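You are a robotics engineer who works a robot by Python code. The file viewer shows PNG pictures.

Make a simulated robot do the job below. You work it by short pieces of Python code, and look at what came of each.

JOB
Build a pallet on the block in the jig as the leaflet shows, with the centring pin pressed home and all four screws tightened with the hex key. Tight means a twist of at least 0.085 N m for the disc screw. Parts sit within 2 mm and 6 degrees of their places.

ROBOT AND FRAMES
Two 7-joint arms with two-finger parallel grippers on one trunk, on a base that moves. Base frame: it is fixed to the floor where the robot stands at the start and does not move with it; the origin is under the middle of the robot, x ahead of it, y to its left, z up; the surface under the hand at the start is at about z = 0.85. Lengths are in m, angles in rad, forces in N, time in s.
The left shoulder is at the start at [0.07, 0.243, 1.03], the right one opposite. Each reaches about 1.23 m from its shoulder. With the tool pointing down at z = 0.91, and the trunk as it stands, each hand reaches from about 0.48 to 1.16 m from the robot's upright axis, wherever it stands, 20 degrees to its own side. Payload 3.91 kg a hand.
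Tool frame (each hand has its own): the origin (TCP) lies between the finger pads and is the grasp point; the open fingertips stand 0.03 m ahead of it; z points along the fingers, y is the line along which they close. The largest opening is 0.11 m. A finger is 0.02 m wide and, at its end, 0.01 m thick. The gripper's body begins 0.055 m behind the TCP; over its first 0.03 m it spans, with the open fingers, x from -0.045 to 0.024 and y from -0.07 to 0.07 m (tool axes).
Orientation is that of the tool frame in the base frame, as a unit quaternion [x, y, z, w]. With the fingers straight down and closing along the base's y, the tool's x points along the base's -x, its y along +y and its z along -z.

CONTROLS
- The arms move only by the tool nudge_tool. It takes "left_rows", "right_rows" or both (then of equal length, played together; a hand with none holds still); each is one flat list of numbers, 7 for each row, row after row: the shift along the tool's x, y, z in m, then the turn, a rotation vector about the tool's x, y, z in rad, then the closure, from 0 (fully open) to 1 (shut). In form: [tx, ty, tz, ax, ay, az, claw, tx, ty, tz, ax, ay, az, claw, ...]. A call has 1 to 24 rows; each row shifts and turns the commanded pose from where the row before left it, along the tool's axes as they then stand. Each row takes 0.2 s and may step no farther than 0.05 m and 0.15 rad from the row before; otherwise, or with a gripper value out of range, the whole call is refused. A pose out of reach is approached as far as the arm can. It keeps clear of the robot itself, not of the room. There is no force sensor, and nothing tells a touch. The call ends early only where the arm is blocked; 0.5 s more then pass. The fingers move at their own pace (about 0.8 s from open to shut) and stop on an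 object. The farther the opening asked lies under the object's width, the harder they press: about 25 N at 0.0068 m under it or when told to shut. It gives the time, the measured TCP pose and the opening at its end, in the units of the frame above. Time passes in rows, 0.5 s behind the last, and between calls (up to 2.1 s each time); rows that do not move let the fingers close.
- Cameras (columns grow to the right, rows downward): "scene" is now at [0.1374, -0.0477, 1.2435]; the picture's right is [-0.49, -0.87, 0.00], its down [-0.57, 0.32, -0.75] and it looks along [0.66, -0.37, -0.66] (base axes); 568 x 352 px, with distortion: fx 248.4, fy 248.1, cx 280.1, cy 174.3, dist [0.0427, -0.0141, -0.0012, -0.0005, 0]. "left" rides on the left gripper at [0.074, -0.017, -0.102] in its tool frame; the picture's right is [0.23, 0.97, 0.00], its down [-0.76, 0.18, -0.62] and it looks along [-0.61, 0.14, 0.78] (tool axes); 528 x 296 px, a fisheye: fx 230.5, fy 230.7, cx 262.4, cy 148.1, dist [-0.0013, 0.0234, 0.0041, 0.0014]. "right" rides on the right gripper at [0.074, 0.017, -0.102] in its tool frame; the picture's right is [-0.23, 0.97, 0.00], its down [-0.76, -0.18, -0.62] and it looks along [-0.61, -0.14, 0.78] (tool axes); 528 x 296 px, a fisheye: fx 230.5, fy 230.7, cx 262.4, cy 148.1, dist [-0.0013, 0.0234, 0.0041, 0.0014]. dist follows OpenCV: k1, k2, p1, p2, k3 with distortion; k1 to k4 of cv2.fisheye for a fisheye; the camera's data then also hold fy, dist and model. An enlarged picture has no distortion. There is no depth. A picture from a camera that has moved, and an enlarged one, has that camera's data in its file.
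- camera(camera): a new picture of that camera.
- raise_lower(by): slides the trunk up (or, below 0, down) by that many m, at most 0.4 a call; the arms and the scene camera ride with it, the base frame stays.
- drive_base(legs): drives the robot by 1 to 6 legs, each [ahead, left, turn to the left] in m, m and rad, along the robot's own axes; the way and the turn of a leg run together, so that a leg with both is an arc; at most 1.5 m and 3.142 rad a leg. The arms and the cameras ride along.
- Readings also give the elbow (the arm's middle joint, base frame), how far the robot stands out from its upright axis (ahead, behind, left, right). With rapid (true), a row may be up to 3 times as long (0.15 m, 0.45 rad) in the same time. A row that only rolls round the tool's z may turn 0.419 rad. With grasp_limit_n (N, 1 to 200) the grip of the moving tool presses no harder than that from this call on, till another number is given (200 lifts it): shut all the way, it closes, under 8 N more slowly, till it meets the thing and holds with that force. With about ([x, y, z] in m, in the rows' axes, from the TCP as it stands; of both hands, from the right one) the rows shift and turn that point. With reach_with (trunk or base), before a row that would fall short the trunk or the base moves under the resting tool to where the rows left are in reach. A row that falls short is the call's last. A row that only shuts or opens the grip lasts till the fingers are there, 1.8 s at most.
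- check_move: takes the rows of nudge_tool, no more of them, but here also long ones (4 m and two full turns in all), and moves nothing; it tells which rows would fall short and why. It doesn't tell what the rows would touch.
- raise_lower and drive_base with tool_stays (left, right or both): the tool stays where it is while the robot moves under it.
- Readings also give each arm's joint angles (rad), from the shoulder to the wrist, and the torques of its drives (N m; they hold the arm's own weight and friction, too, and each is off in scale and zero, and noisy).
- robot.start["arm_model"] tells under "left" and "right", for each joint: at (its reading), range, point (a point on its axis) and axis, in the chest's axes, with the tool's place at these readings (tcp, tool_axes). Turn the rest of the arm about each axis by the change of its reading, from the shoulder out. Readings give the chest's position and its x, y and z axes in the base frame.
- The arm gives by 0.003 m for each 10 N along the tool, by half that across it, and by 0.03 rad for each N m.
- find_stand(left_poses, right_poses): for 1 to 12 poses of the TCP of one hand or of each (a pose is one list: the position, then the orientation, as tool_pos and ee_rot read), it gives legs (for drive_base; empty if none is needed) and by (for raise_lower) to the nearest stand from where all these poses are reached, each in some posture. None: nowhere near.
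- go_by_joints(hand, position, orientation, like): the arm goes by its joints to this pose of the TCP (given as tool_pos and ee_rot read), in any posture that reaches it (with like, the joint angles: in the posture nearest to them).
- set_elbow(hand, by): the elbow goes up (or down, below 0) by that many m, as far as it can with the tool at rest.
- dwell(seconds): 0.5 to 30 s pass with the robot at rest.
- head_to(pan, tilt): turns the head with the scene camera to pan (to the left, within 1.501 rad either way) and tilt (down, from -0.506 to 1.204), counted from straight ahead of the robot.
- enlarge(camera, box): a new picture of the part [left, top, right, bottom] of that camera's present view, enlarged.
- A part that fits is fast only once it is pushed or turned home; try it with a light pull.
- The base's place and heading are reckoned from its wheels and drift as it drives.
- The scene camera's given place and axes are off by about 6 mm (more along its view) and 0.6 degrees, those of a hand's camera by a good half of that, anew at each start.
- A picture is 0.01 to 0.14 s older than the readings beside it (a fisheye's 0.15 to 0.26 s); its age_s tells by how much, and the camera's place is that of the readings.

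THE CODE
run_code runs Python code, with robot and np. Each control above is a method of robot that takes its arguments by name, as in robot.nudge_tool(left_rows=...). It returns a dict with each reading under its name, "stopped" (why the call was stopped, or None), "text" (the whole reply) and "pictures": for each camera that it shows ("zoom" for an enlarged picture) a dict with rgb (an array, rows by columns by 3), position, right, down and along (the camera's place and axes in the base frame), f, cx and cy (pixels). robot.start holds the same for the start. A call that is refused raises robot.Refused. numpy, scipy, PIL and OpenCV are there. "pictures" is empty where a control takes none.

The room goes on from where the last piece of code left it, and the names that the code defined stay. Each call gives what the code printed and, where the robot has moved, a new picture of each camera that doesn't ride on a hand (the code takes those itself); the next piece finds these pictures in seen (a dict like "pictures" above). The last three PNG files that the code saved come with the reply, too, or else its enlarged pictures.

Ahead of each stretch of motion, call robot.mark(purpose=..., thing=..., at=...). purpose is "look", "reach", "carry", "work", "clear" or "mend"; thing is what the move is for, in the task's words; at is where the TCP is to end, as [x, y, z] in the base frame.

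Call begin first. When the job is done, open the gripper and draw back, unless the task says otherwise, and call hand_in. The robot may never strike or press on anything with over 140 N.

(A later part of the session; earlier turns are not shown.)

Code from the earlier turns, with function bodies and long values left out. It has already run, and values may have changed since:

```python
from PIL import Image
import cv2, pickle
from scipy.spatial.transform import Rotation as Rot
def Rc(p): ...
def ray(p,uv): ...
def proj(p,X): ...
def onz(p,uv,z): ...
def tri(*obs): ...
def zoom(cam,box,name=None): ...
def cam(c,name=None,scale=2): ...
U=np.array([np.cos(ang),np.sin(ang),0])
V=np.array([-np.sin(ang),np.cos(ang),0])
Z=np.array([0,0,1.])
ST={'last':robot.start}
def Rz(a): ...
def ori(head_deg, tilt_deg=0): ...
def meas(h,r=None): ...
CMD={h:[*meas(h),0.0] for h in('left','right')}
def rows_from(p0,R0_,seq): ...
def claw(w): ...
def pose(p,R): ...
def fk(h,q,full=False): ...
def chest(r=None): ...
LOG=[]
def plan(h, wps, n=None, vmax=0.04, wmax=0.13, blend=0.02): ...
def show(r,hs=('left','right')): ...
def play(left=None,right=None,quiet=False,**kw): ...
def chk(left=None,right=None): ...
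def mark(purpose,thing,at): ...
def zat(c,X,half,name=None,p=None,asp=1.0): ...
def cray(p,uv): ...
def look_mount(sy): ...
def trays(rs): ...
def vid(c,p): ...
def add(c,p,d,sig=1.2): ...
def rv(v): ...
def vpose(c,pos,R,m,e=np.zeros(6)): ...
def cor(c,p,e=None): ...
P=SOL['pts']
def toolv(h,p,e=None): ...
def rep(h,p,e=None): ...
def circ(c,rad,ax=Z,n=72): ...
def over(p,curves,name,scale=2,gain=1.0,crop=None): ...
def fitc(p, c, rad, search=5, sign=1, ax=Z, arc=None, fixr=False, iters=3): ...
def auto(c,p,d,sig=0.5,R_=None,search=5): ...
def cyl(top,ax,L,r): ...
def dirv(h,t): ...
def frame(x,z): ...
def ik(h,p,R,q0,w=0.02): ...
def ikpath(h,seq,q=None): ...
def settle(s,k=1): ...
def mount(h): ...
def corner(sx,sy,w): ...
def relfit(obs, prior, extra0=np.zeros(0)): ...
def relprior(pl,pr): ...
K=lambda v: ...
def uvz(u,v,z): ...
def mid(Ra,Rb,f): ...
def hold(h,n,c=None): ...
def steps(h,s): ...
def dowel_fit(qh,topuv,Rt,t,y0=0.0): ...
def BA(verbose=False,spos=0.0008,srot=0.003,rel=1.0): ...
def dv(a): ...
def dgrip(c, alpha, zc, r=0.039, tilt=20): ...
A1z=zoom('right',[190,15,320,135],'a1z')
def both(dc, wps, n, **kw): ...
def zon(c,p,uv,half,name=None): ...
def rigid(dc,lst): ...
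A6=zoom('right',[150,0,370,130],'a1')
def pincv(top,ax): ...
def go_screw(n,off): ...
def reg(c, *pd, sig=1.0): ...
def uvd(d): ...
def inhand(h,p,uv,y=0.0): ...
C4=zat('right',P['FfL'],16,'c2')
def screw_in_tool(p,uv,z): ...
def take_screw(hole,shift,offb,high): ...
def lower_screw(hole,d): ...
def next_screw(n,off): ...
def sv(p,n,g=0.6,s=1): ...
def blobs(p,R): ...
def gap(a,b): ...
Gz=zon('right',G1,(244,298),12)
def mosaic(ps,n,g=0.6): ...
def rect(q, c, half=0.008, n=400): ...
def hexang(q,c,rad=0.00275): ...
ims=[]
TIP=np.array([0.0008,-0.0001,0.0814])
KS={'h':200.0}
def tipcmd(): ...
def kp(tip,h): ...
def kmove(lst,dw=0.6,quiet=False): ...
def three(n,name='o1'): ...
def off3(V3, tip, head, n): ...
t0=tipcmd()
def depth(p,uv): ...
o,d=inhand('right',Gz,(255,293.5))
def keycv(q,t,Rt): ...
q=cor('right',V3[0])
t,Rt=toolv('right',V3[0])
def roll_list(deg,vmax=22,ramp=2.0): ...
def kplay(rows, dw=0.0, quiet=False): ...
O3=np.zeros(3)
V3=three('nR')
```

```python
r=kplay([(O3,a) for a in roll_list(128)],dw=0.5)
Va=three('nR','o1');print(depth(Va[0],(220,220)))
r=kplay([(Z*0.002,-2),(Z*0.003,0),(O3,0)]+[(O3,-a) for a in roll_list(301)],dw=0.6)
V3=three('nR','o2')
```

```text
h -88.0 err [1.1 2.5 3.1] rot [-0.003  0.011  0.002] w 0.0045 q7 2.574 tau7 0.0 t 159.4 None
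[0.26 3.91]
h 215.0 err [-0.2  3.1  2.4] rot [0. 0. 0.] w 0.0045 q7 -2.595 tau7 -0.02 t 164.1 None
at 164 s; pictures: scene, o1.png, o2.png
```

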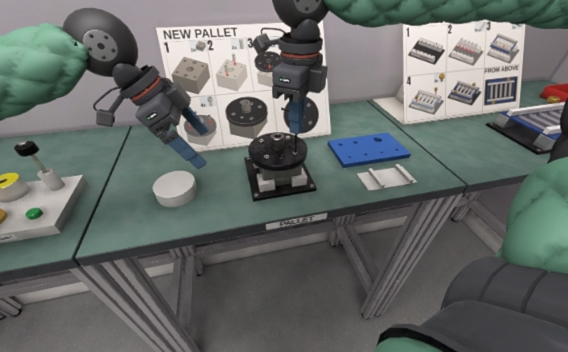

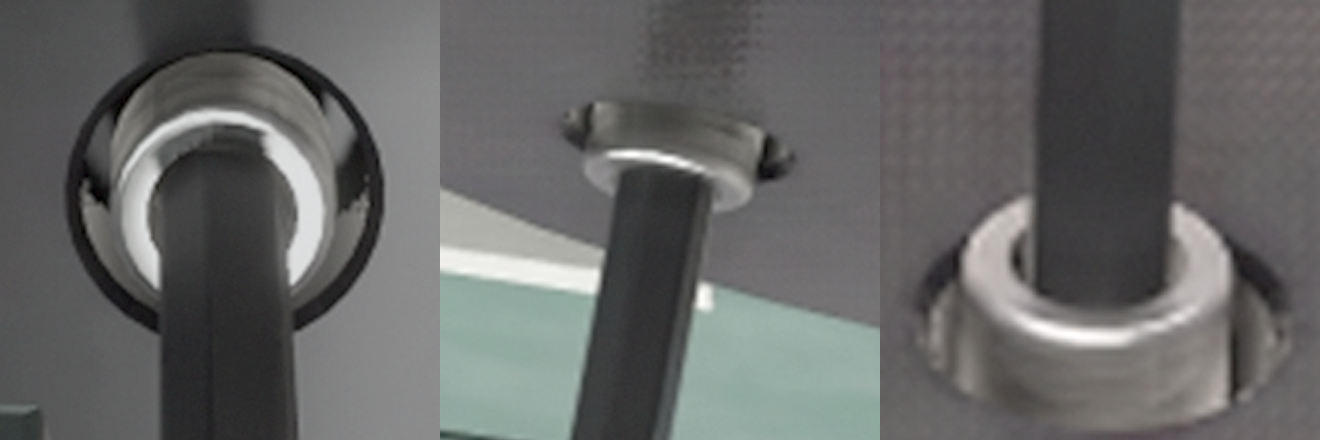

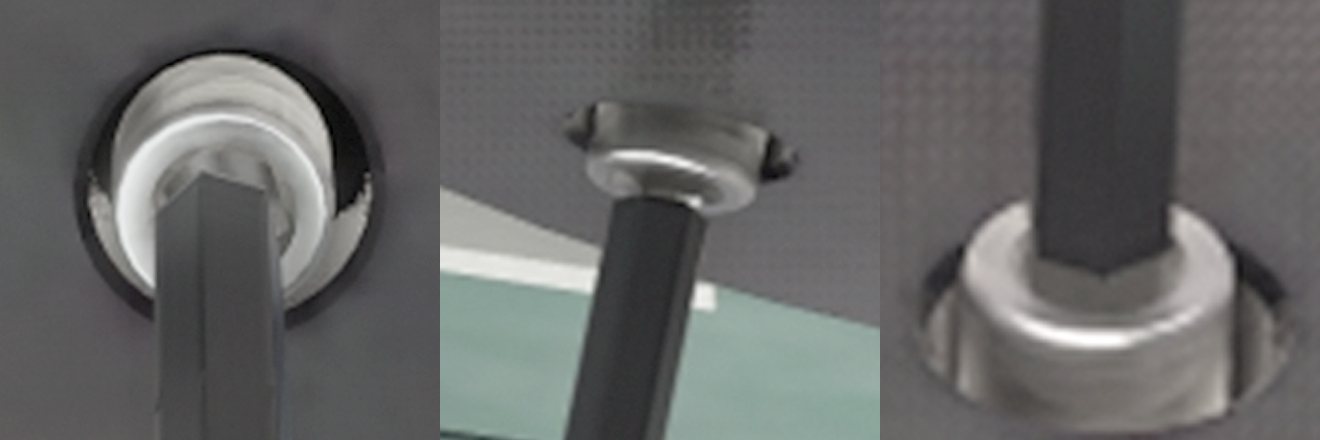

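```python
d=off3(V3,[(217,232),(660,208),(1104,232)],[(222,218),(671,183),(1097,264)],'nR')
def insert(d,deep=0.0042):
    D_=d[2]+deep;l=-d*[1,1,0]
    return [(l-Z*D_*0.2,0),(-Z*D_*0.3,0),(-Z*D_*0.3,2),(-Z*D_*0.2,4)]
r=kplay(insert(d)+[(O3,a) for a in roll_list(297)],dw=0.5)
Va=three('nR','o1')
```

```text
offset uvz [-0.24 -0.01  1.54] res [ 2.1  4.1  1.9 -0.4 -3.3  0.9]
h -88.0 err [-0.5  3.2  2.3] rot [-0.003  0.006  0.003] w 0.0045 q7 2.529 tau7 -0.12 t 168.9 None
at 169 s; pictures: scene, o1.png
```

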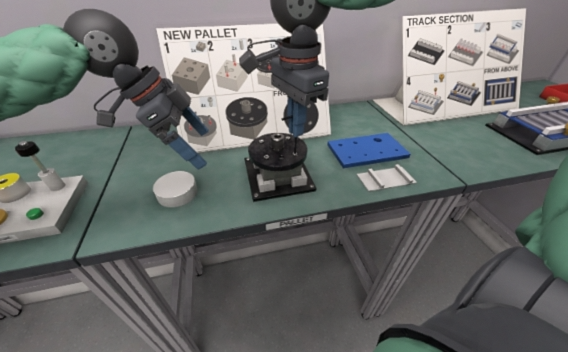

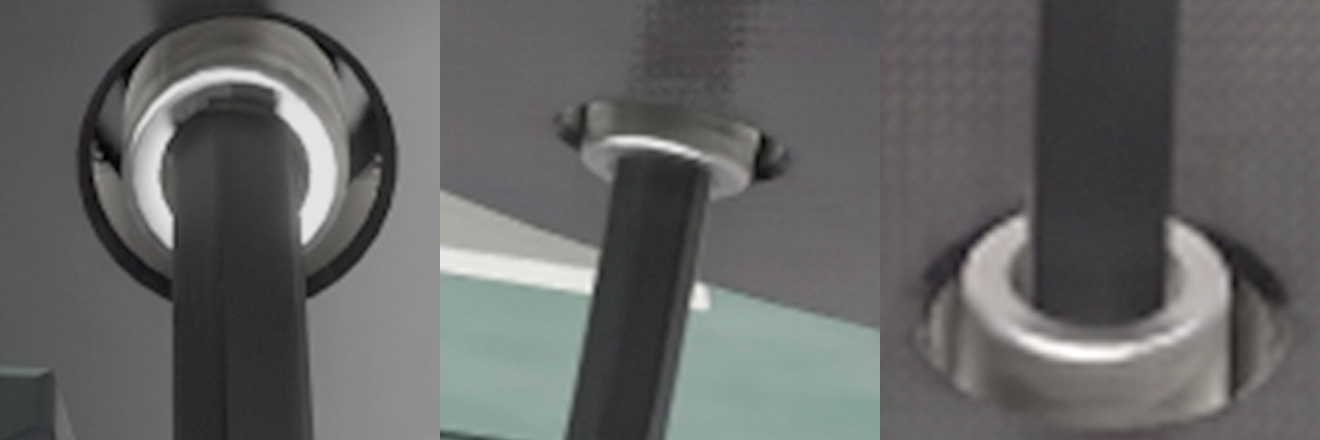

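```python
q=cor('right',A1z);q['rgb']=(255*(A1z['rgb']/255.)**0.5).astype(np.uint8)
for n in('DB','DCc'):
    c0,r0,res,m=fitc(q,P[n],0.007,4,sign=1);print(n,r0,res)
    for dz in(0.005,0.006,0.007,0.008):
        c,r_,res,m=fitc(q,c0-Z*dz,0.0038,3,sign=1);print('  ',dz,np.round((c-c0)*1e3,2),round(r_*1e3,2),round(res*1e3,3))
q=cor('right',A6);q['rgb']=(255*(A6['rgb']/255.)**0.5).astype(np.uint8)
for n in('FfR','FnR','FnL'):
    c0,r0,res,m=fitc(q,P[n],0.007,3,sign=1);print(n,r0,res)
    for dz in(0.005,0.006,0.007,0.008):
        c,r_,res,m=fitc(q,c0-Z*dz,0.0038,2.5,sign=1);print('  ',dz,np.round((c-c0)*1e3,2),round(r_*1e3,2),round(res*1e3,3))
```

```text
DB 0.006940829715003331 3.4079092944356e-05
   0.005 [-0.21 -0.02 -5.  ] 3.88 0.004
   0.006 [-0.09 -0.   -6.  ] 3.9 0.005
   0.007 [ 0.04  0.01 -7.  ] 3.92 0.004
   0.008 [ 0.17  0.02 -8.  ] 3.95 0.005
DCc 0.006480114477819537 9.095948488444666e-05
   0.005 [-0.12  0.03 -5.  ] 3.93 0.002
   0.006 [-0.36 -0.09 -6.  ] 3.95 0.005
   0.007 [-0.61 -0.2  -7.  ] 3.98 0.008
   0.008 [-0.09 -0.03 -8.  ] 3.3 0.086
FfR 0.006883123818319289 2.281967310343181e-06
   0.005 [-0.19  0.06 -5.  ] 3.9 0.062
   0.006 [-0.06  0.02 -6.  ] 3.93 0.063
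   0.007 [ 0.06 -0.01 -7.  ] 3.96 0.064
   0.008 [ 0.19 -0.04 -8.  ] 3.99 0.058
FnR 0.006910500128962405 6.830375334603922e-05
   0.005 [ 0.48 -0.11 -5.  ] 3.92 0.002
   0.006 [ 0.19 -0.03 -6.  ] 3.95 0.004
   0.007 [-0.1   0.06 -7.  ] 3.98 0.004
   0.008 [-0.41  0.15 -8.  ] 4.01 0.005
FnL 0.006893584024813996 5.243218358329813e-05
   0.005 [ 0.21 -0.62 -5.  ] 3.87 0.066
   0.006 [ 0.03 -0.13 -6.  ] 3.89 0.068
   0.007 [-0.15  0.39 -7.  ] 3.92 0.065
   0.008 [-0.32  0.89 -8.  ] 3.97 0.074
at 169 s; pictures: none, as the robot has not moved
```

```python
def rewind(up=0.0052,back=303): return [(Z*0.002,-2),(Z*(up-0.002),0),(O3,0)]+[(O3,-a) for a in roll_list(back-2)]
def stroke(n,deg=303,up=0.0052,feed=0.00083,name='o1'):
    kplay(rewind(up),quiet=True)
    r=kplay(insert(np.array([0,0,up+feed-0.0042]))+[(O3,a) for a in roll_list(deg-6)],dw=0.5)
    return three(n,name)
Va=stroke('nR')
```

```text
h -88.0 err [-1.1  2.1  3. ] rot [0.004 0.004 0.008] w 0.0045 q7 2.536 tau7 0.14 t 177.7 None
at 178 s; pictures: scene, o1.png
```

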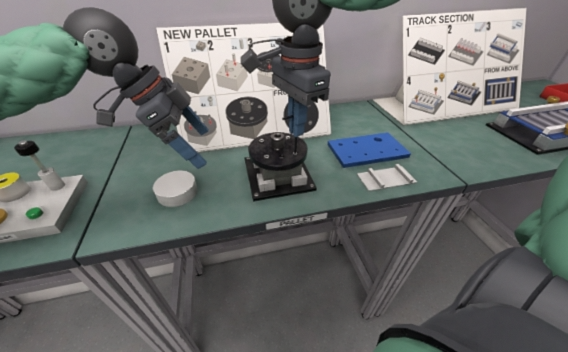

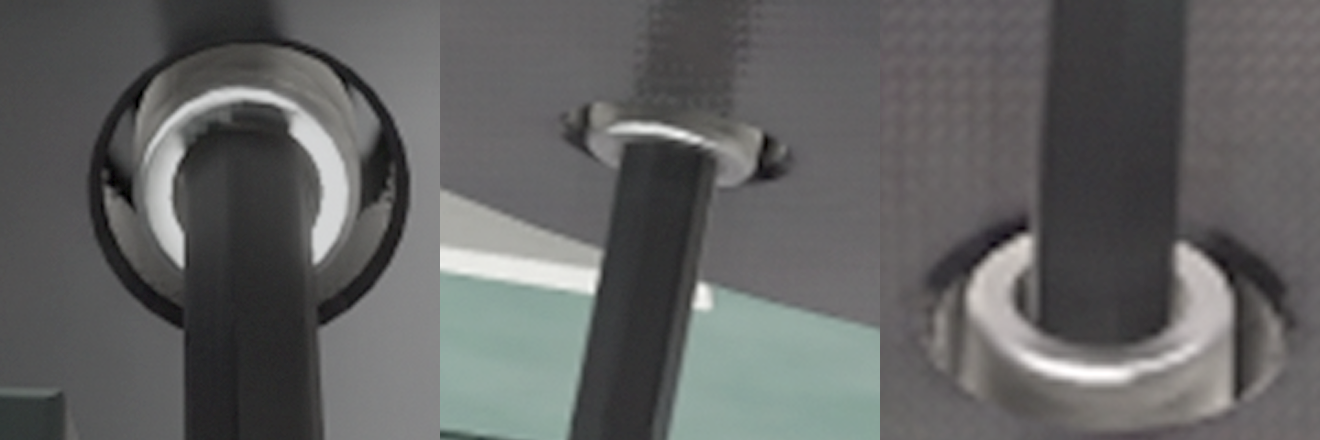

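```python
def creep(hmin=-95,step=18,w0=0.0045):
    while KS['h']-step>=hmin-1e-6:
        r=kplay([(O3,step)])
        if r['right_width']>w0+0.00015 or abs(r['right_joint torques'][6]-0.06)>0.25 or r['stopped']: return True
    return False
kplay(rewind(),quiet=True)
r=kplay(insert(np.array([0,0,0.0052+0.00083-0.0042]))+[(O3,a) for a in roll_list(207)])
print(creep(-88))
r=robot.dwell(seconds=0.5);ST['last']=r;Va=three('nR')
```

```text
h 2.0 err [-1.2  1.4  3.6] rot [ 0.    -0.002  0.001] w 0.0045 q7 1.054 tau7 0.26 t 185.6 None
h -16.0 err [1.1 2.8 3.6] rot [ 0.001  0.008 -0.002] w 0.0045 q7 1.358 tau7 0.05 t 186.3 None
h -34.0 err [-0.3  1.9  2.9] rot [-0.008  0.     0.001] w 0.0045 q7 1.665 tau7 0.1 t 186.8 None
h -52.0 err [-0.1  1.9  2.8] rot [-0.004  0.006  0.001] w 0.0045 q7 1.96 tau7 0.06 t 187.5 None
h -70.0 err [-0.7  2.7  3.9] rot [-0.007  0.    -0.006] w 0.0045 q7 2.269 tau7 -0.11 t 188.1 None
h -88.0 err [-2.2  2.3  3.7] rot [-0.006 -0.     0.002] w 0.0045 q7 2.555 tau7 0.12 t 188.7 None
False
at 189 s; pictures: scene, o1.png
```

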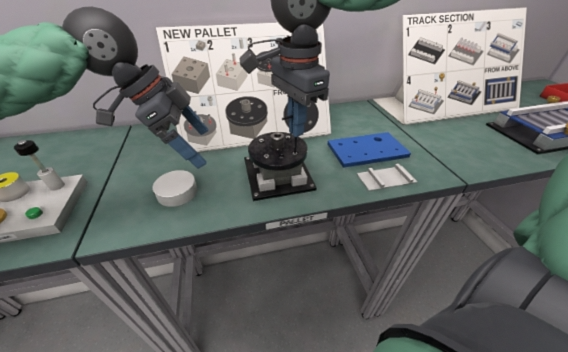

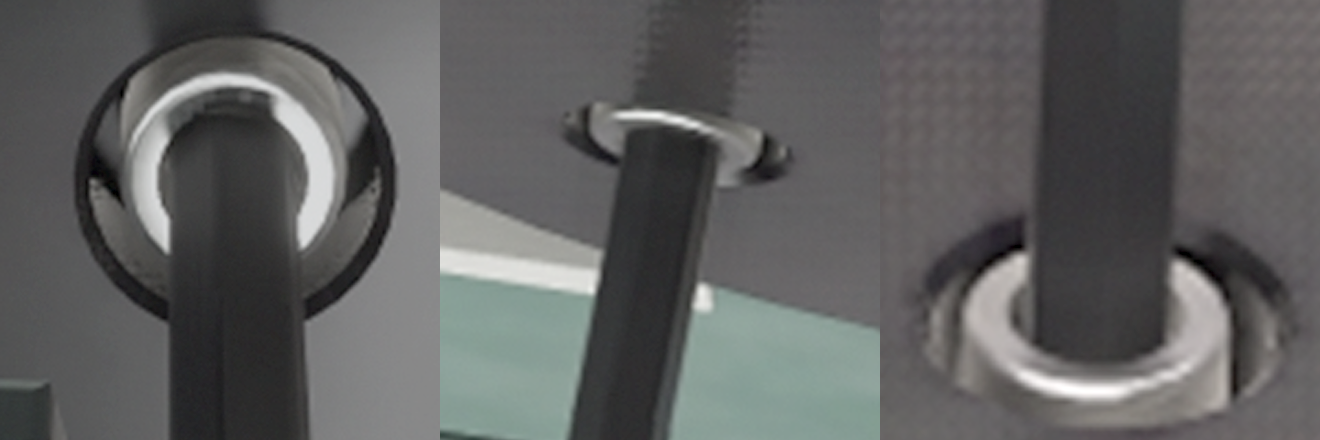

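```python
kplay(rewind(),quiet=True)
r=kplay(insert(np.array([0,0,0.0052+0.0006-0.0042])))
print(creep(-88,15))
r=robot.dwell(seconds=0.5);ST['last']=r;print(r['right_width'],r['right_joint torques']);Va=three('nR');Wk=zoom('right',[215,60,315,170],'wk')
```

```text
h 209.0 err [-1.3  2.8  2.9] rot [0.003 0.003 0.005] w 0.0045 q7 -2.489 tau7 -0.02 t 194.4 None
h 194.0 err [-0.9  2.9  2.9] rot [ 0.003  0.006 -0.002] w 0.0045 q7 -2.225 tau7 0.18 t 195.0 None
h 179.0 err [-0.9  2.8  2.8] rot [ 0.006  0.004 -0.001] w 0.0045 q7 -1.97 tau7 0.05 t 195.7 None
h 164.0 err [-1.1  2.6  2.8] rot [0.007 0.003 0.002] w 0.0045 q7 -1.71 tau7 0.06 t 196.3 None
h 149.0 err [-0.2  1.8  3. ] rot [0.005 0.003 0.001] w 0.0045 q7 -1.454 tau7 0.06 t 196.8 None
h 134.0 err [-0.   2.2  2.9] rot [-0.001  0.007  0.005] w 0.0045 q7 -1.197 tau7 0.12 t 197.5 None
h 119.0 err [-0.4  1.7  2.9] rot [ 0.005  0.001 -0.001] w 0.0045 q7 -0.934 tau7 0.19 t 198.2 None
h 104.0 err [-0.7  1.9  2.8] rot [ 0.002 -0.004 -0.001] w 0.0045 q7 -0.679 tau7 0.15 t 198.8 None
h 89.0 err [-1.5  2.2  2.8] rot [ 0.     0.006 -0.005] w 0.0045 q7 -0.417 tau7 0.07 t 199.5 None
h 74.0 err [-1.4  2.3  2.7] rot [-0.003  0.008 -0.002] w 0.0045 q7 -0.162 tau7 0.04 t 200.0 None
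h 59.0 err [-1.8  2.5  2.7] rot [-0.006 -0.001 -0.001] w 0.0045 q7 0.094 tau7 0.17 t 200.7 None
h 44.0 err [0.1 3.1 3.4] rot [-0.     0.006 -0.004] w 0.0045 q7 0.349 tau7 0.09 t 201.3 None
h 29.0 err [-0.3  1.8  2.7] rot [0.001 0.004 0.001] w 0.0045 q7 0.6 tau7 0.13 t 201.9 None
h 14.0 err [-0.6  1.8  2.7] rot [0.004 0.002 0.002] w 0.0045 q7 0.857 tau7 0.01 t 202.4 None
h -1.0 err [-0.7  2.2  2.7] rot [-0.002  0.002 -0.001] w 0.0045 q7 1.112 tau7 0.11 t 203.1 None
h -16.0 err [-0.4  2.5  2.5] rot [-0.003  0.006 -0.002] w 0.0045 q7 1.365 tau7 0.1 t 203.8 None
h -31.0 err [-0.2  2.1  2.5] rot [-0.     0.006  0.001] w 0.0045 q7 1.616 tau7 0.1 t 204.6 None
h -46.0 err [0.1 1.4 2.8] rot [ 0.001  0.006 -0.001] w 0.0045 q7 1.866 tau7 0.18 t 205.2 None
h -61.0 err [0.2 1.4 2.8] rot [-0.001  0.005 -0.001] w 0.0045 q7 2.117 tau7 0.27 t 205.9 None
h -76.0 err [-0.2  2.3  1.6] rot [ 0.002  0.003 -0.001] w 0.0045 q7 2.372 tau7 0.15 t 206.5 None
False
0.0045 [25.44, 23.73, 14.89, -9.18, -0.06, 0.4, 0.04]
at 207 s; pictures: scene, o1.png, wk.png
```

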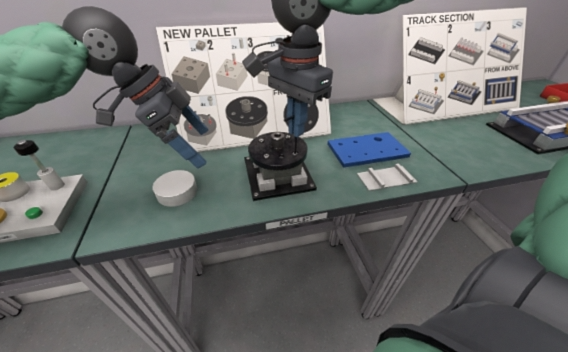

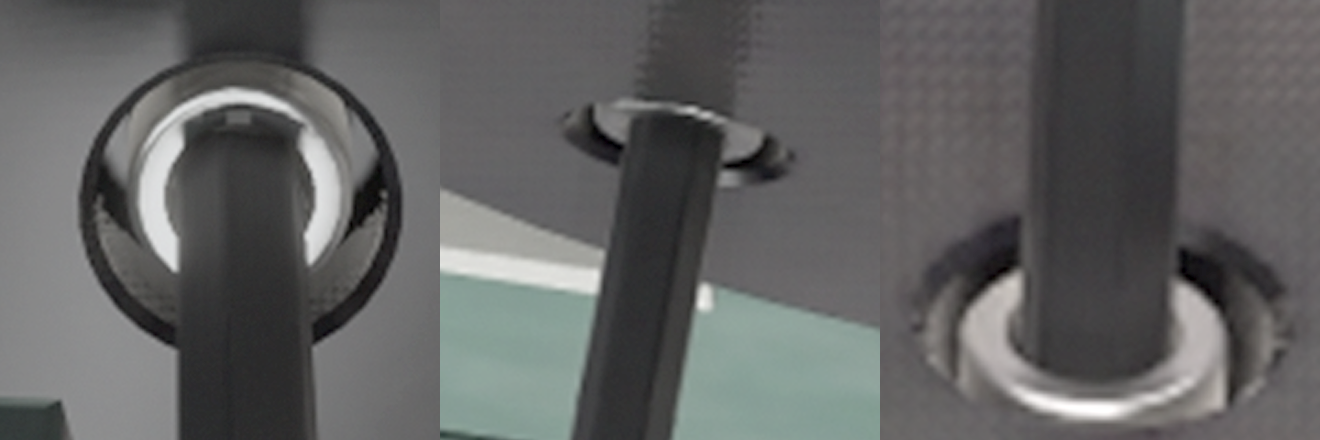

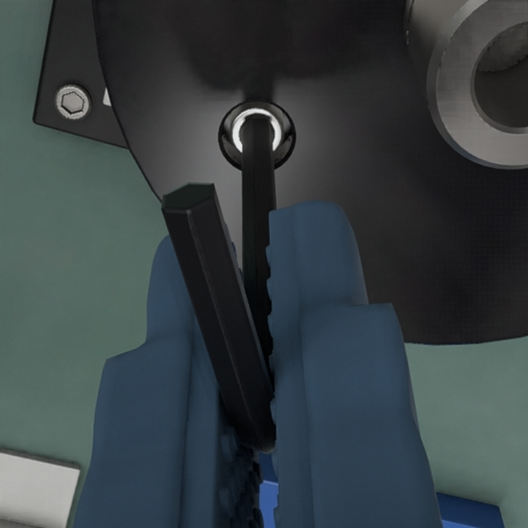

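```python
def shortleg(p,uv):
    o,d=inhand('right',p,uv);return np.round((o+d*(-0.0105-o[2])/d[2])*1e3,2)
print(shortleg(Gz,(122.5,419)),shortleg(Wk,(190,197)))
print(creep(-106,10))
r=robot.dwell(seconds=0.5);ST['last']=r;print(r['right_width'],r['right_joint torques']);Va=three('nR');Wk2=zoom('right',[215,60,315,170],'wk')
```

```text
[ 32.49  -0.14 -10.5 ] [ 32.27  -0.04 -10.5 ]
h -86.0 err [-0.   3.2  2. ] rot [-0.008 -0.    -0.   ] w 0.0045 q7 2.538 tau7 0.17 t 207.5 None
h -96.0 err [0.6 2.8 2. ] rot [-0.007  0.007 -0.001] w 0.0045 q7 2.695 tau7 0.08 t 208.2 None
h -106.0 err [-0.1  3.2  2. ] rot [-0.009 -0.002  0.004] w 0.0045 q7 2.866 tau7 -0.02 t 208.8 None
False
0.0045 [24.41, 24.76, 15.31, -9.3, 0.24, 0.71, -0.04]
at 209 s; pictures: scene, o1.png, wk.png
```

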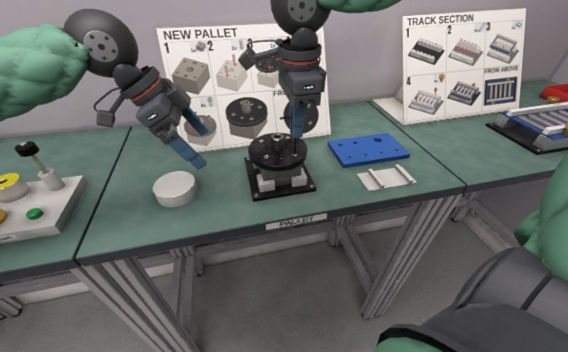

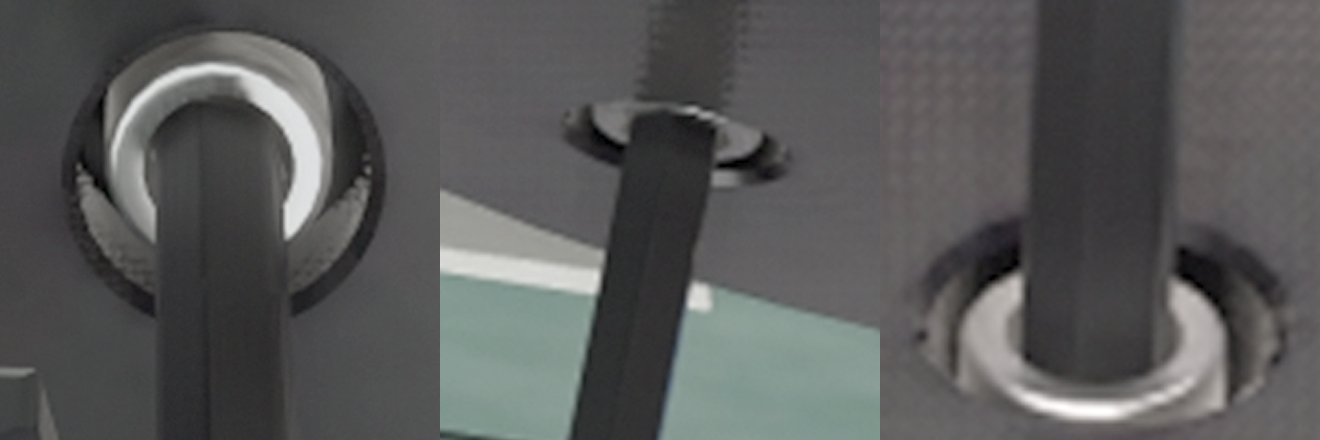

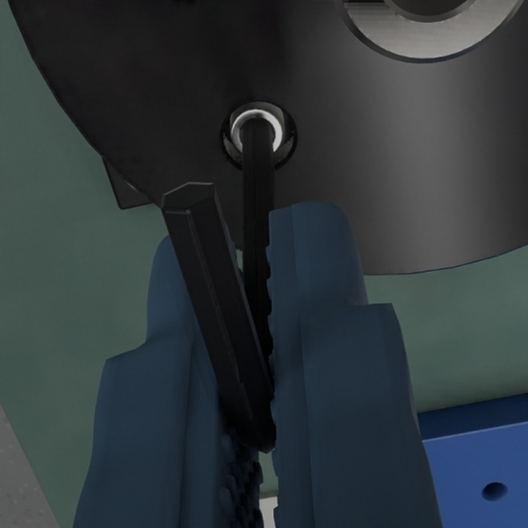

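```python
kplay(rewind(0.0052,183),quiet=True)
r=kplay(insert(np.array([0,0,0.0052+0.0007-0.0042])))
print(creep(-100,12))
r=robot.dwell(seconds=0.5);ST['last']=r;print(r['right_width'],r['right_joint torques']);Va=three('nR');Wk2=zoom('right',[215,60,315,170],'wk')
```

```text
h 71.0 err [-1.1  2.3  6.3] rot [0.006 0.002 0.003] w 0.0045 q7 -0.115 tau7 0.09 t 213.6 None
h 59.0 err [-1.2  2.6  6.2] rot [ 0.001 -0.002  0.006] w 0.0045 q7 0.087 tau7 0.2 t 214.2 None
h 47.0 err [-0.9  2.2  6.1] rot [0.004 0.002 0.003] w 0.0045 q7 0.291 tau7 0.0 t 214.8 None
h 35.0 err [-0.2  2.8  5. ] rot [0.001 0.004 0.009] w 0.0045 q7 0.494 tau7 0.06 t 215.4 None
h 23.0 err [-0.3  2.7  4.9] rot [0.001 0.004 0.006] w 0.0045 q7 0.696 tau7 0.18 t 215.9 None
h 11.0 err [-0.8  2.8  4.9] rot [ 0.002 -0.002  0.008] w 0.0045 q7 0.904 tau7 0.15 t 216.4 None
h -1.0 err [-0.4  3.2  4.9] rot [0.    0.004 0.007] w 0.0046 q7 1.105 tau7 0.34 t 217.0 None
True
0.0046 [24.29, 23.97, 12.82, -6.33, -0.07, -0.08, 0.19]
at 217 s; pictures: scene, o1.png, wk.png
```

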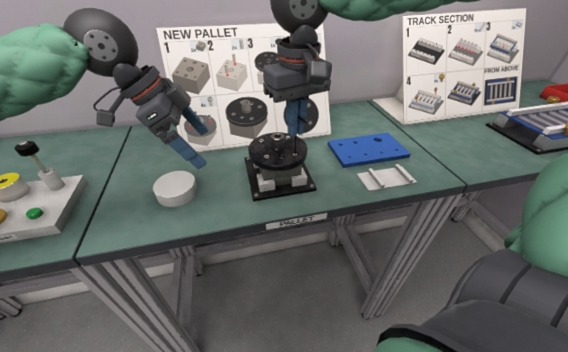

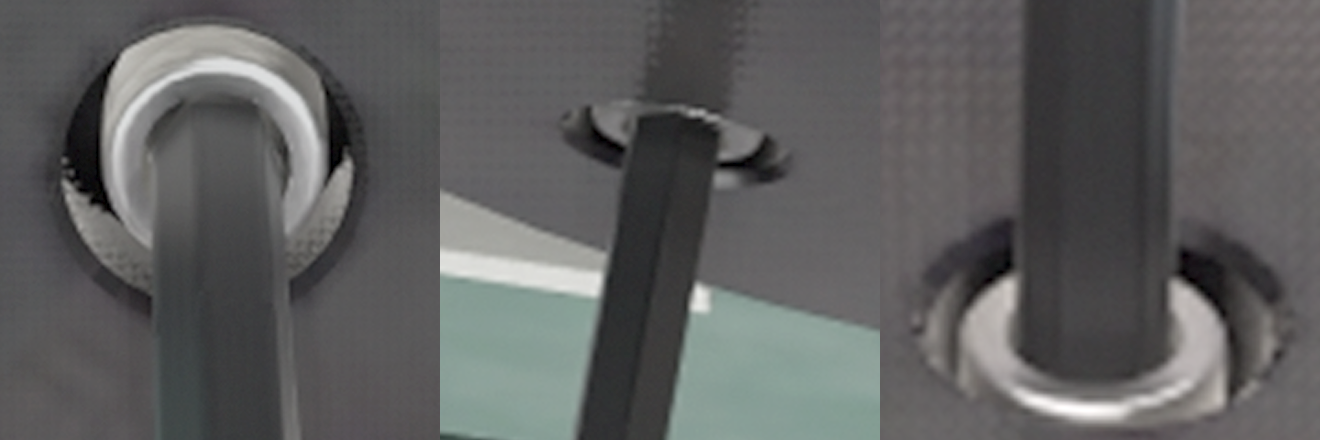

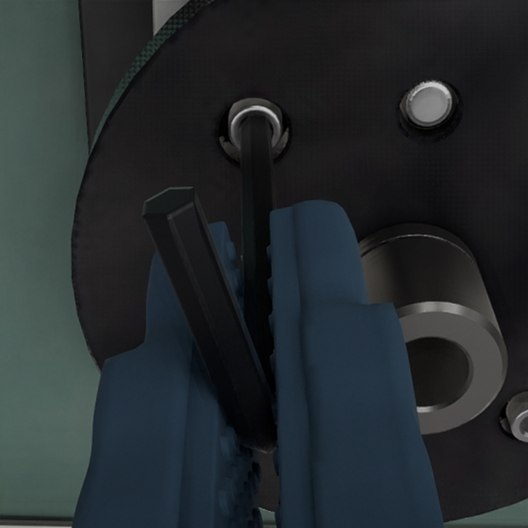

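```python
def tau(n=8):
    v=[]
    for i in range(n):
        r=robot.dwell(seconds=0.5);v.append(r['right_joint torques'][6])
    ST['last']=r;print('tau7',v,'mean',round(np.mean(v),3),'w',r['right_width']);return np.mean(v)
base=[r_['right_joint torques'][6] for r_ in LOG[:-2] if r_['t']>149];print(len(base),np.mean(base),np.std(base))
tau(8);Wk3=zoom('right',[215,60,315,170],'wk');print(shortleg(Wk2,(169,202)))
z=zat('right',P['FnR'],12);sv(z,'o1',0.5,2)
```

```text
46 0.10673913043478259 0.07807617094100525
tau7 [0.29, 0.29, 0.38, 0.08, 0.34, 0.24, 0.3, 0.21] mean 0.266 w 0.0045
[ 32.22  -2.08 -10.5 ]
at 222 s; pictures: scene, wk.png, o1.png
```

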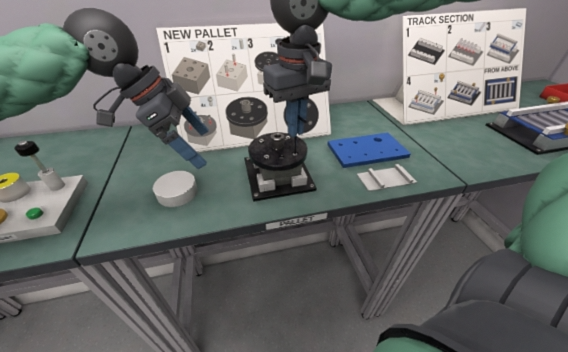

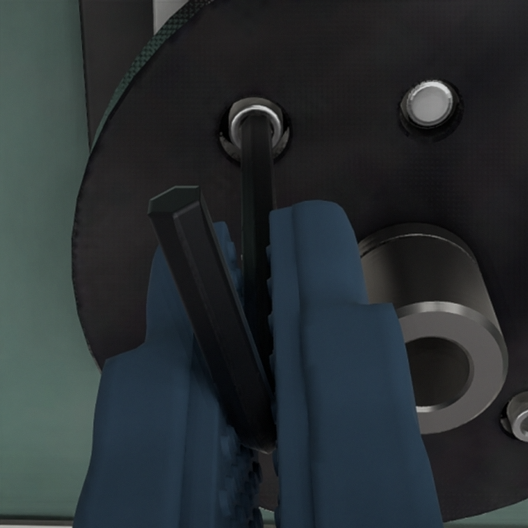

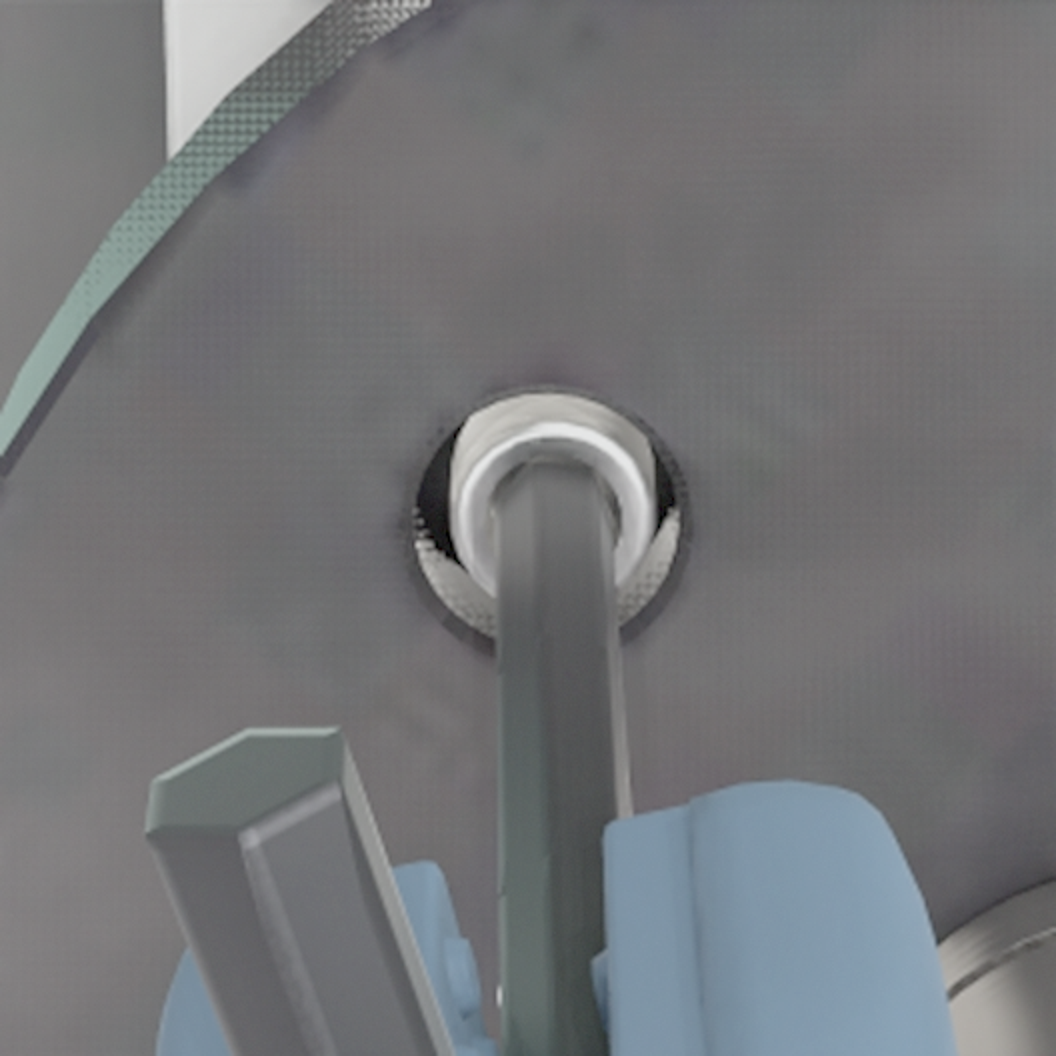

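```python
r=kplay([(O3,3)]);tau(4);Wk3=zoom('right',[215,60,315,170],'wk');Va=three('nR')
```

```text
h -4.0 err [-0.1  2.9  4.7] rot [0.002 0.008 0.01 ] w 0.0046 q7 1.152 tau7 0.28 t 222.1 None
tau7 [0.19, 0.28, 0.24, 0.25] mean 0.24 w 0.0045
at 224 s; pictures: scene, wk.png, o1.png
```

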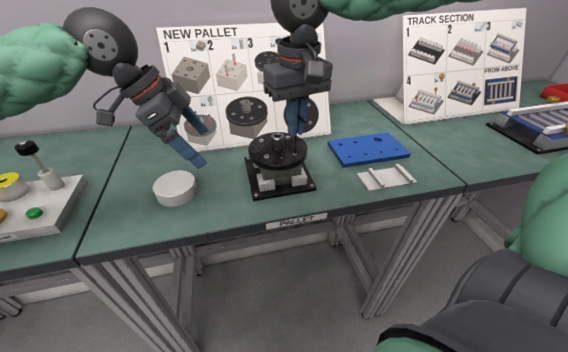

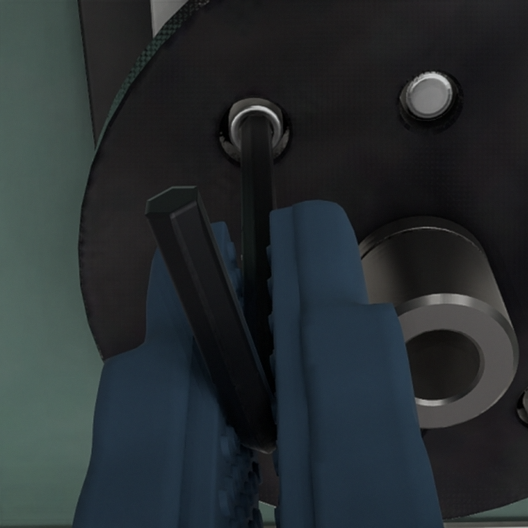

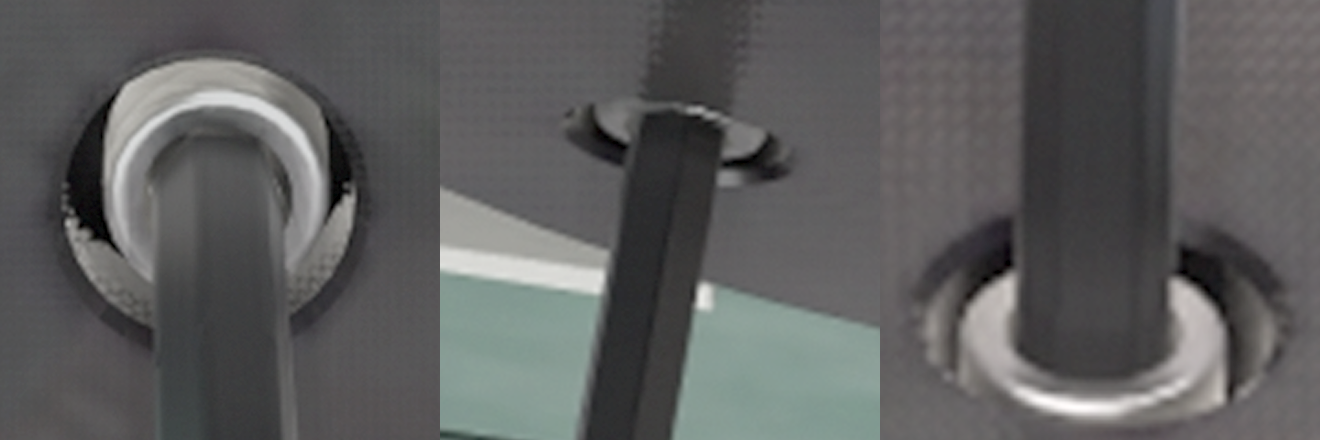

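```python
for i in range(4):
    r=kplay([(O3,5)])
    if r['right_width']>=0.0048: break
tau(4);Wk3=zoom('right',[215,60,315,170],'wk');Va=three('nR')
```

```text
h -9.0 err [-0.2  2.9  4.6] rot [0.004 0.006 0.011] w 0.0046 q7 1.236 tau7 0.33 t 224.7 None
h -14.0 err [-0.2  3.4  4.5] rot [0.003 0.008 0.004] w 0.0052 q7 1.323 tau7 0.31 t 225.3 None
tau7 [0.28, 0.26, 0.49, 0.36] mean 0.348 w 0.0051
at 227 s; pictures: scene, wk.png, o1.png
```

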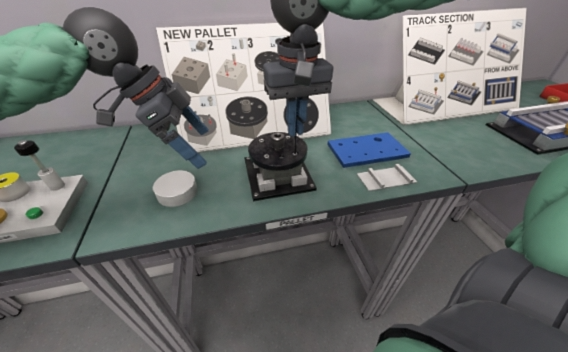

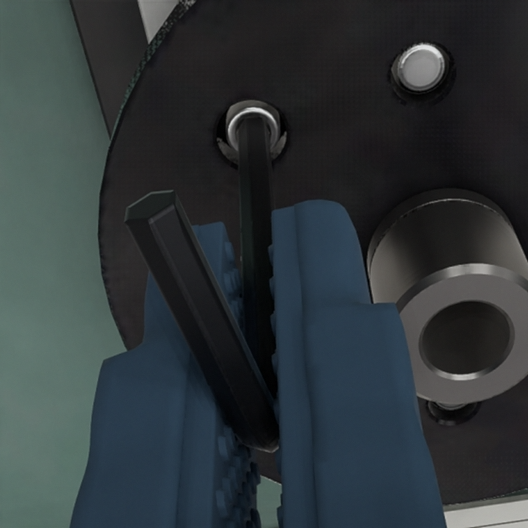

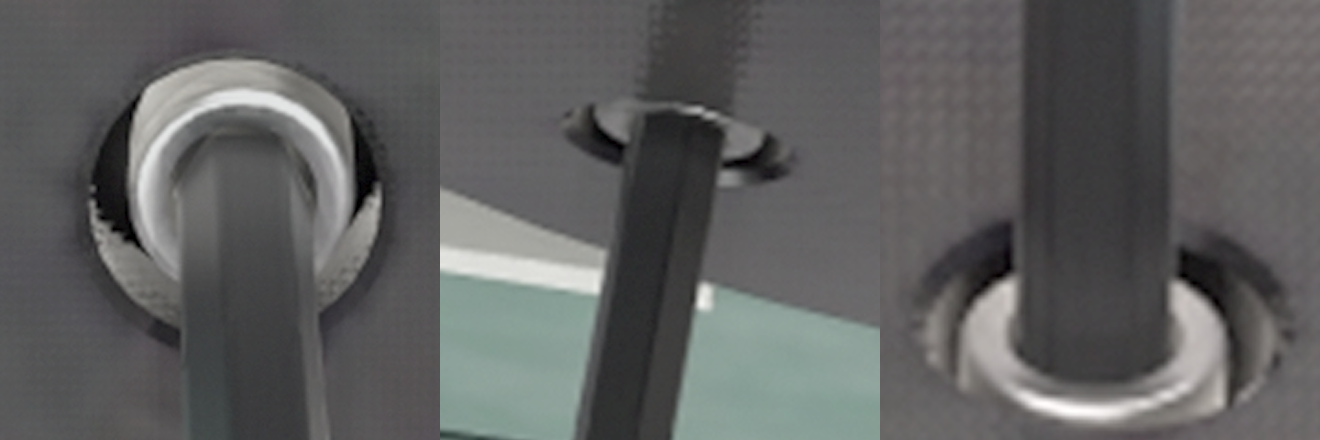

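```python
TIPREF=tipcmd()-P['FnR'];print(uvd(TIPREF))
mark('clear','near right screw',CMD['right'][0]+Z*0.01)
r=kplay([(O3,-5),(Z*0.001,-3),(Z*0.004,0),(Z*0.006,0)])
q=cor('right',C4);c=fitc(q,onz(q,(306,297),P['FfL'][2]+0.0033),0.0046,5,sign=-1)[0];im=rect(q,c)
def hexdraw(im,a):
    im=im.copy()
    for k in range(6):cv2.circle(im,(int(200+85*np.cos(np.radians(a+60*k))),int(200-85*np.sin(np.radians(a+60*k)))),3,(255,0,0),-1)
    return im
Image.fromarray(np.hstack([hexdraw((255*(im/255.)**0.8).astype(np.uint8),44),hexdraw(ims[0],44),hexdraw(ims[1],44)])).save('o1.png')
```

```text
[ 2.35 -2.11 -5.93]
h -6.0 err [-0.3  2.3  2.3] rot [ 0.002  0.002 -0.005] w 0.0047 q7 1.194 tau7 0.13 t 228.7 None
at 229 s; pictures: scene, o1.png
```

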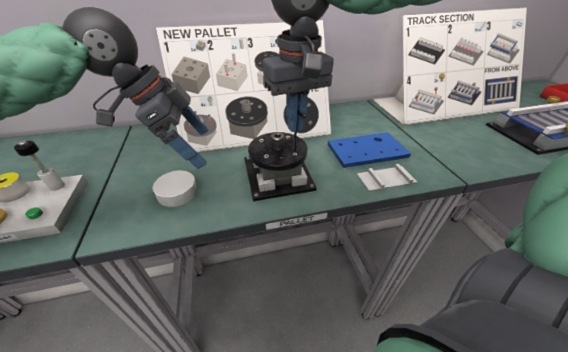

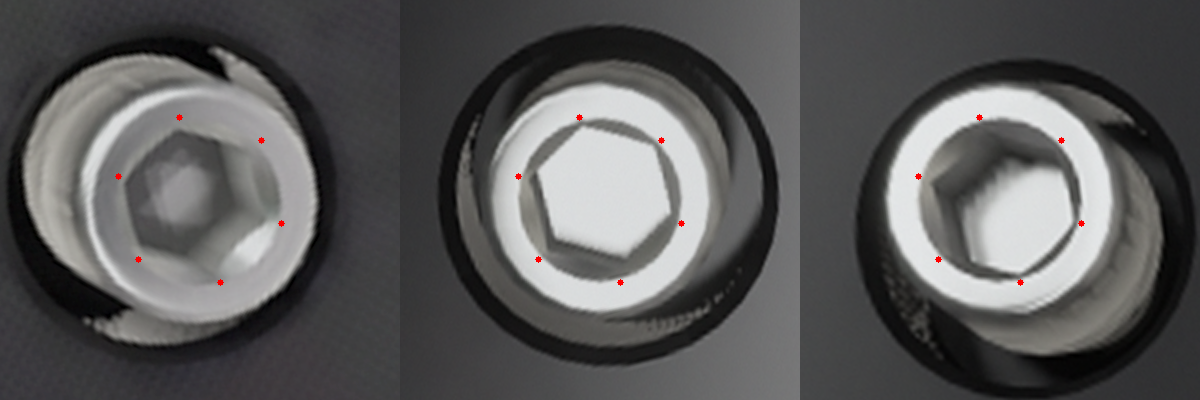

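```python
def hop(n,h1,ref,zc,nrow=14):
    t0=tipcmd();t1=P['F'+n]+ref;h0=KS['h'];dxy=(t1-t0)*[1,1,0]
    CMD['o']=[t0,np.eye(3),0]
    s=plan('o',[(np.r_[(t0+dxy*0.12)[:2],zc],np.eye(3),0),(np.r_[(t0+dxy*0.88)[:2],zc],np.eye(3),0),(t1+Z*0.006,np.eye(3),0),(t1,np.eye(3),0)],n=nrow,blend=0.005)
    k=np.arange(nrow-1)+0.5;v=np.minimum(1,np.minimum(k,nrow-1-k)/2);hs=np.r_[h0+(h1-h0)*np.cumsum(v)/v.sum(),h1]
    seq=[kp(p,h) for (p,_,_),h in zip(s,hs)];print(steps('right',seq),'pin gap',round(min(np.linalg.norm((p-P['qT'])[:2]) for p,_,_ in s if p[2]<P['qT'][2]+0.006),3))
    mark('carry','hex key',seq[-1][0])
    r=play(right=seq,quiet=True,rapid=True);KS['h']=h1
    r=robot.dwell(seconds=0.8);ST['last']=r;p,R=meas('right',r);print('err',np.round((p-CMD['right'][0])*1e3,1),np.round(Rot.from_matrix(R@CMD['right'][1].T).as_rotvec(),3),r['right_joint angles'],r['right_width'])
    Wk=zoom('right',[215,60,315,170],'wk');return three(n),Wk
V3,Wk=hop('fL',226,U*0.00235-V*0.0021+Z*0.0042,0.972)
```

```text
(np.float64(0.013), np.float64(0.368)) pin gap 0.038
err [-0.8  2.3  1.8] [ 0.001  0.003 -0.004] [-0.867, 2.152, 1.161, 2.22, 1.976, -1.51, -2.801] 0.0047
at 233 s; pictures: scene, wk.png, o1.png
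```

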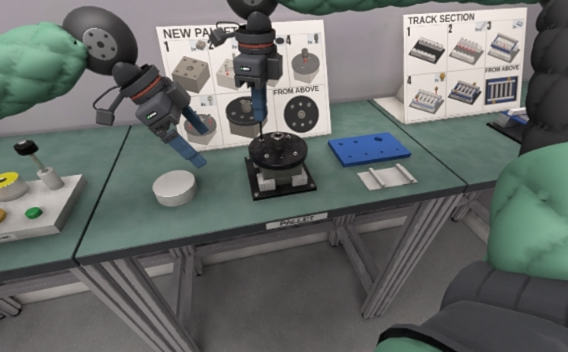

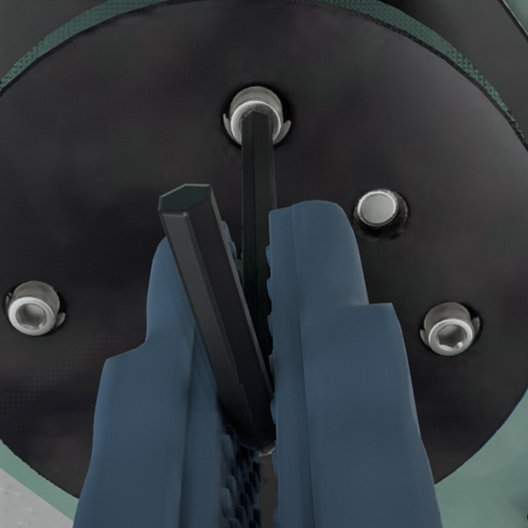

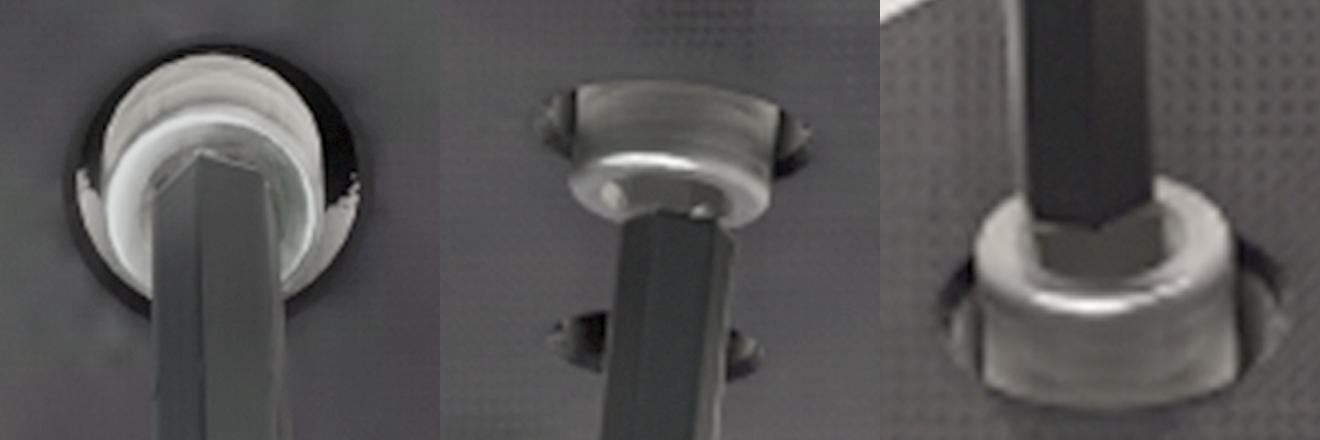

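```python
d=off3(V3,[(215,222),(678,228),(1085,196)],[(212,216),(670,191),(1103,235)],'fL')
mark('work','far left screw',CMD['right'][0]-Z*0.01)
r=kplay(insert(d,0.0044)+[(O3,6),(O3,6)])
Wk=zoom('right',[215,60,315,170]);Va=three('fL')
```

```text
offset uvz [0.4  0.42 1.8 ] res [-2.2 -2.5 -1.9 -4.3  3.2 -4.8]
h 208 err [-0.6  3.3  3. ] rot [-0.002  0.008  0.   ] w 0.0047 q7 -2.494 tau7 0.01 t 234.3 None
at 234 s; pictures: scene, o1.png
```

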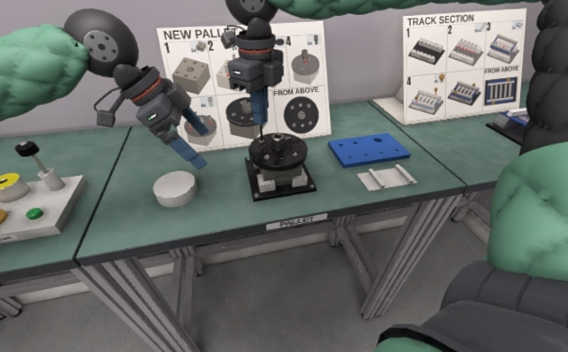

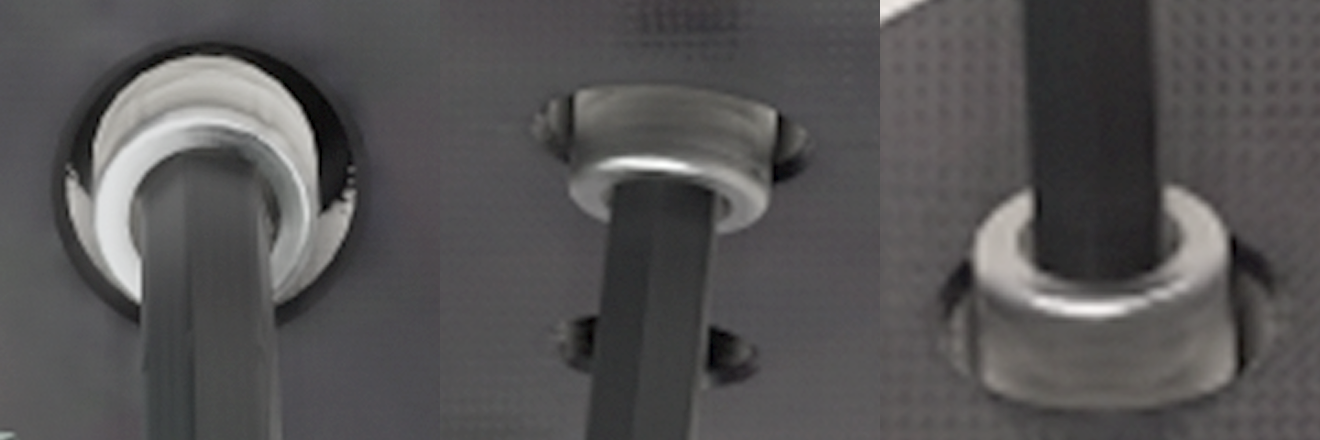

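```python
print(depth(Va[0],(203,222)))
def zerr(r): return (r['right_tool_pos'][2]-CMD['right'][0][2])*1e3
TURN={'fL':15}
def reenter(n,up=0.0055,feed=0.00083,back=303):
    r0=kplay(rewind(up,back),quiet=True)
    r=kplay(insert(np.array([0,0,up+feed-0.0042]))+[(O3,6)],quiet=True);TURN[n]+=12-3
    print('free',round(zerr(r0),1),'in',round(zerr(r),1));return zerr(r)<4.7
def turn_to(n,h,dw=0.0):
    a=KS['h']-h;TURN[n]+=a;return kplay([(O3,x) for x in roll_list(a)],dw=dw)
turn_to('fL',-100)
out=[]
for i in range(2):
    if not reenter('fL'): print('not in');break
    turn_to('fL',-100,0.5 if i==1 else 0)
print(TURN);r=robot.dwell(seconds=0.5) if KS['h']>0 else None;Va=three('fL')
```

```text
[0.41 1.87]
h -100.0 err [0.1 3.  2.7] rot [0.005 0.004 0.   ] w 0.0047 q7 2.663 tau7 0.12 t 238.0 None
free 8.5 in 2.2
h -100.0 err [0.2 2.4 3.1] rot [ 0.001 -0.002  0.003] w 0.0047 q7 2.686 tau7 0.12 t 247.0 None
free 8.3 in 3.8
h -100.0 err [0.4 1.7 2.8] rot [0.003 0.005 0.   ] w 0.0047 q7 2.674 tau7 0.06 t 256.5 None
{'fL': np.float64(923.0)}
at 256 s; pictures: scene, o1.png
```

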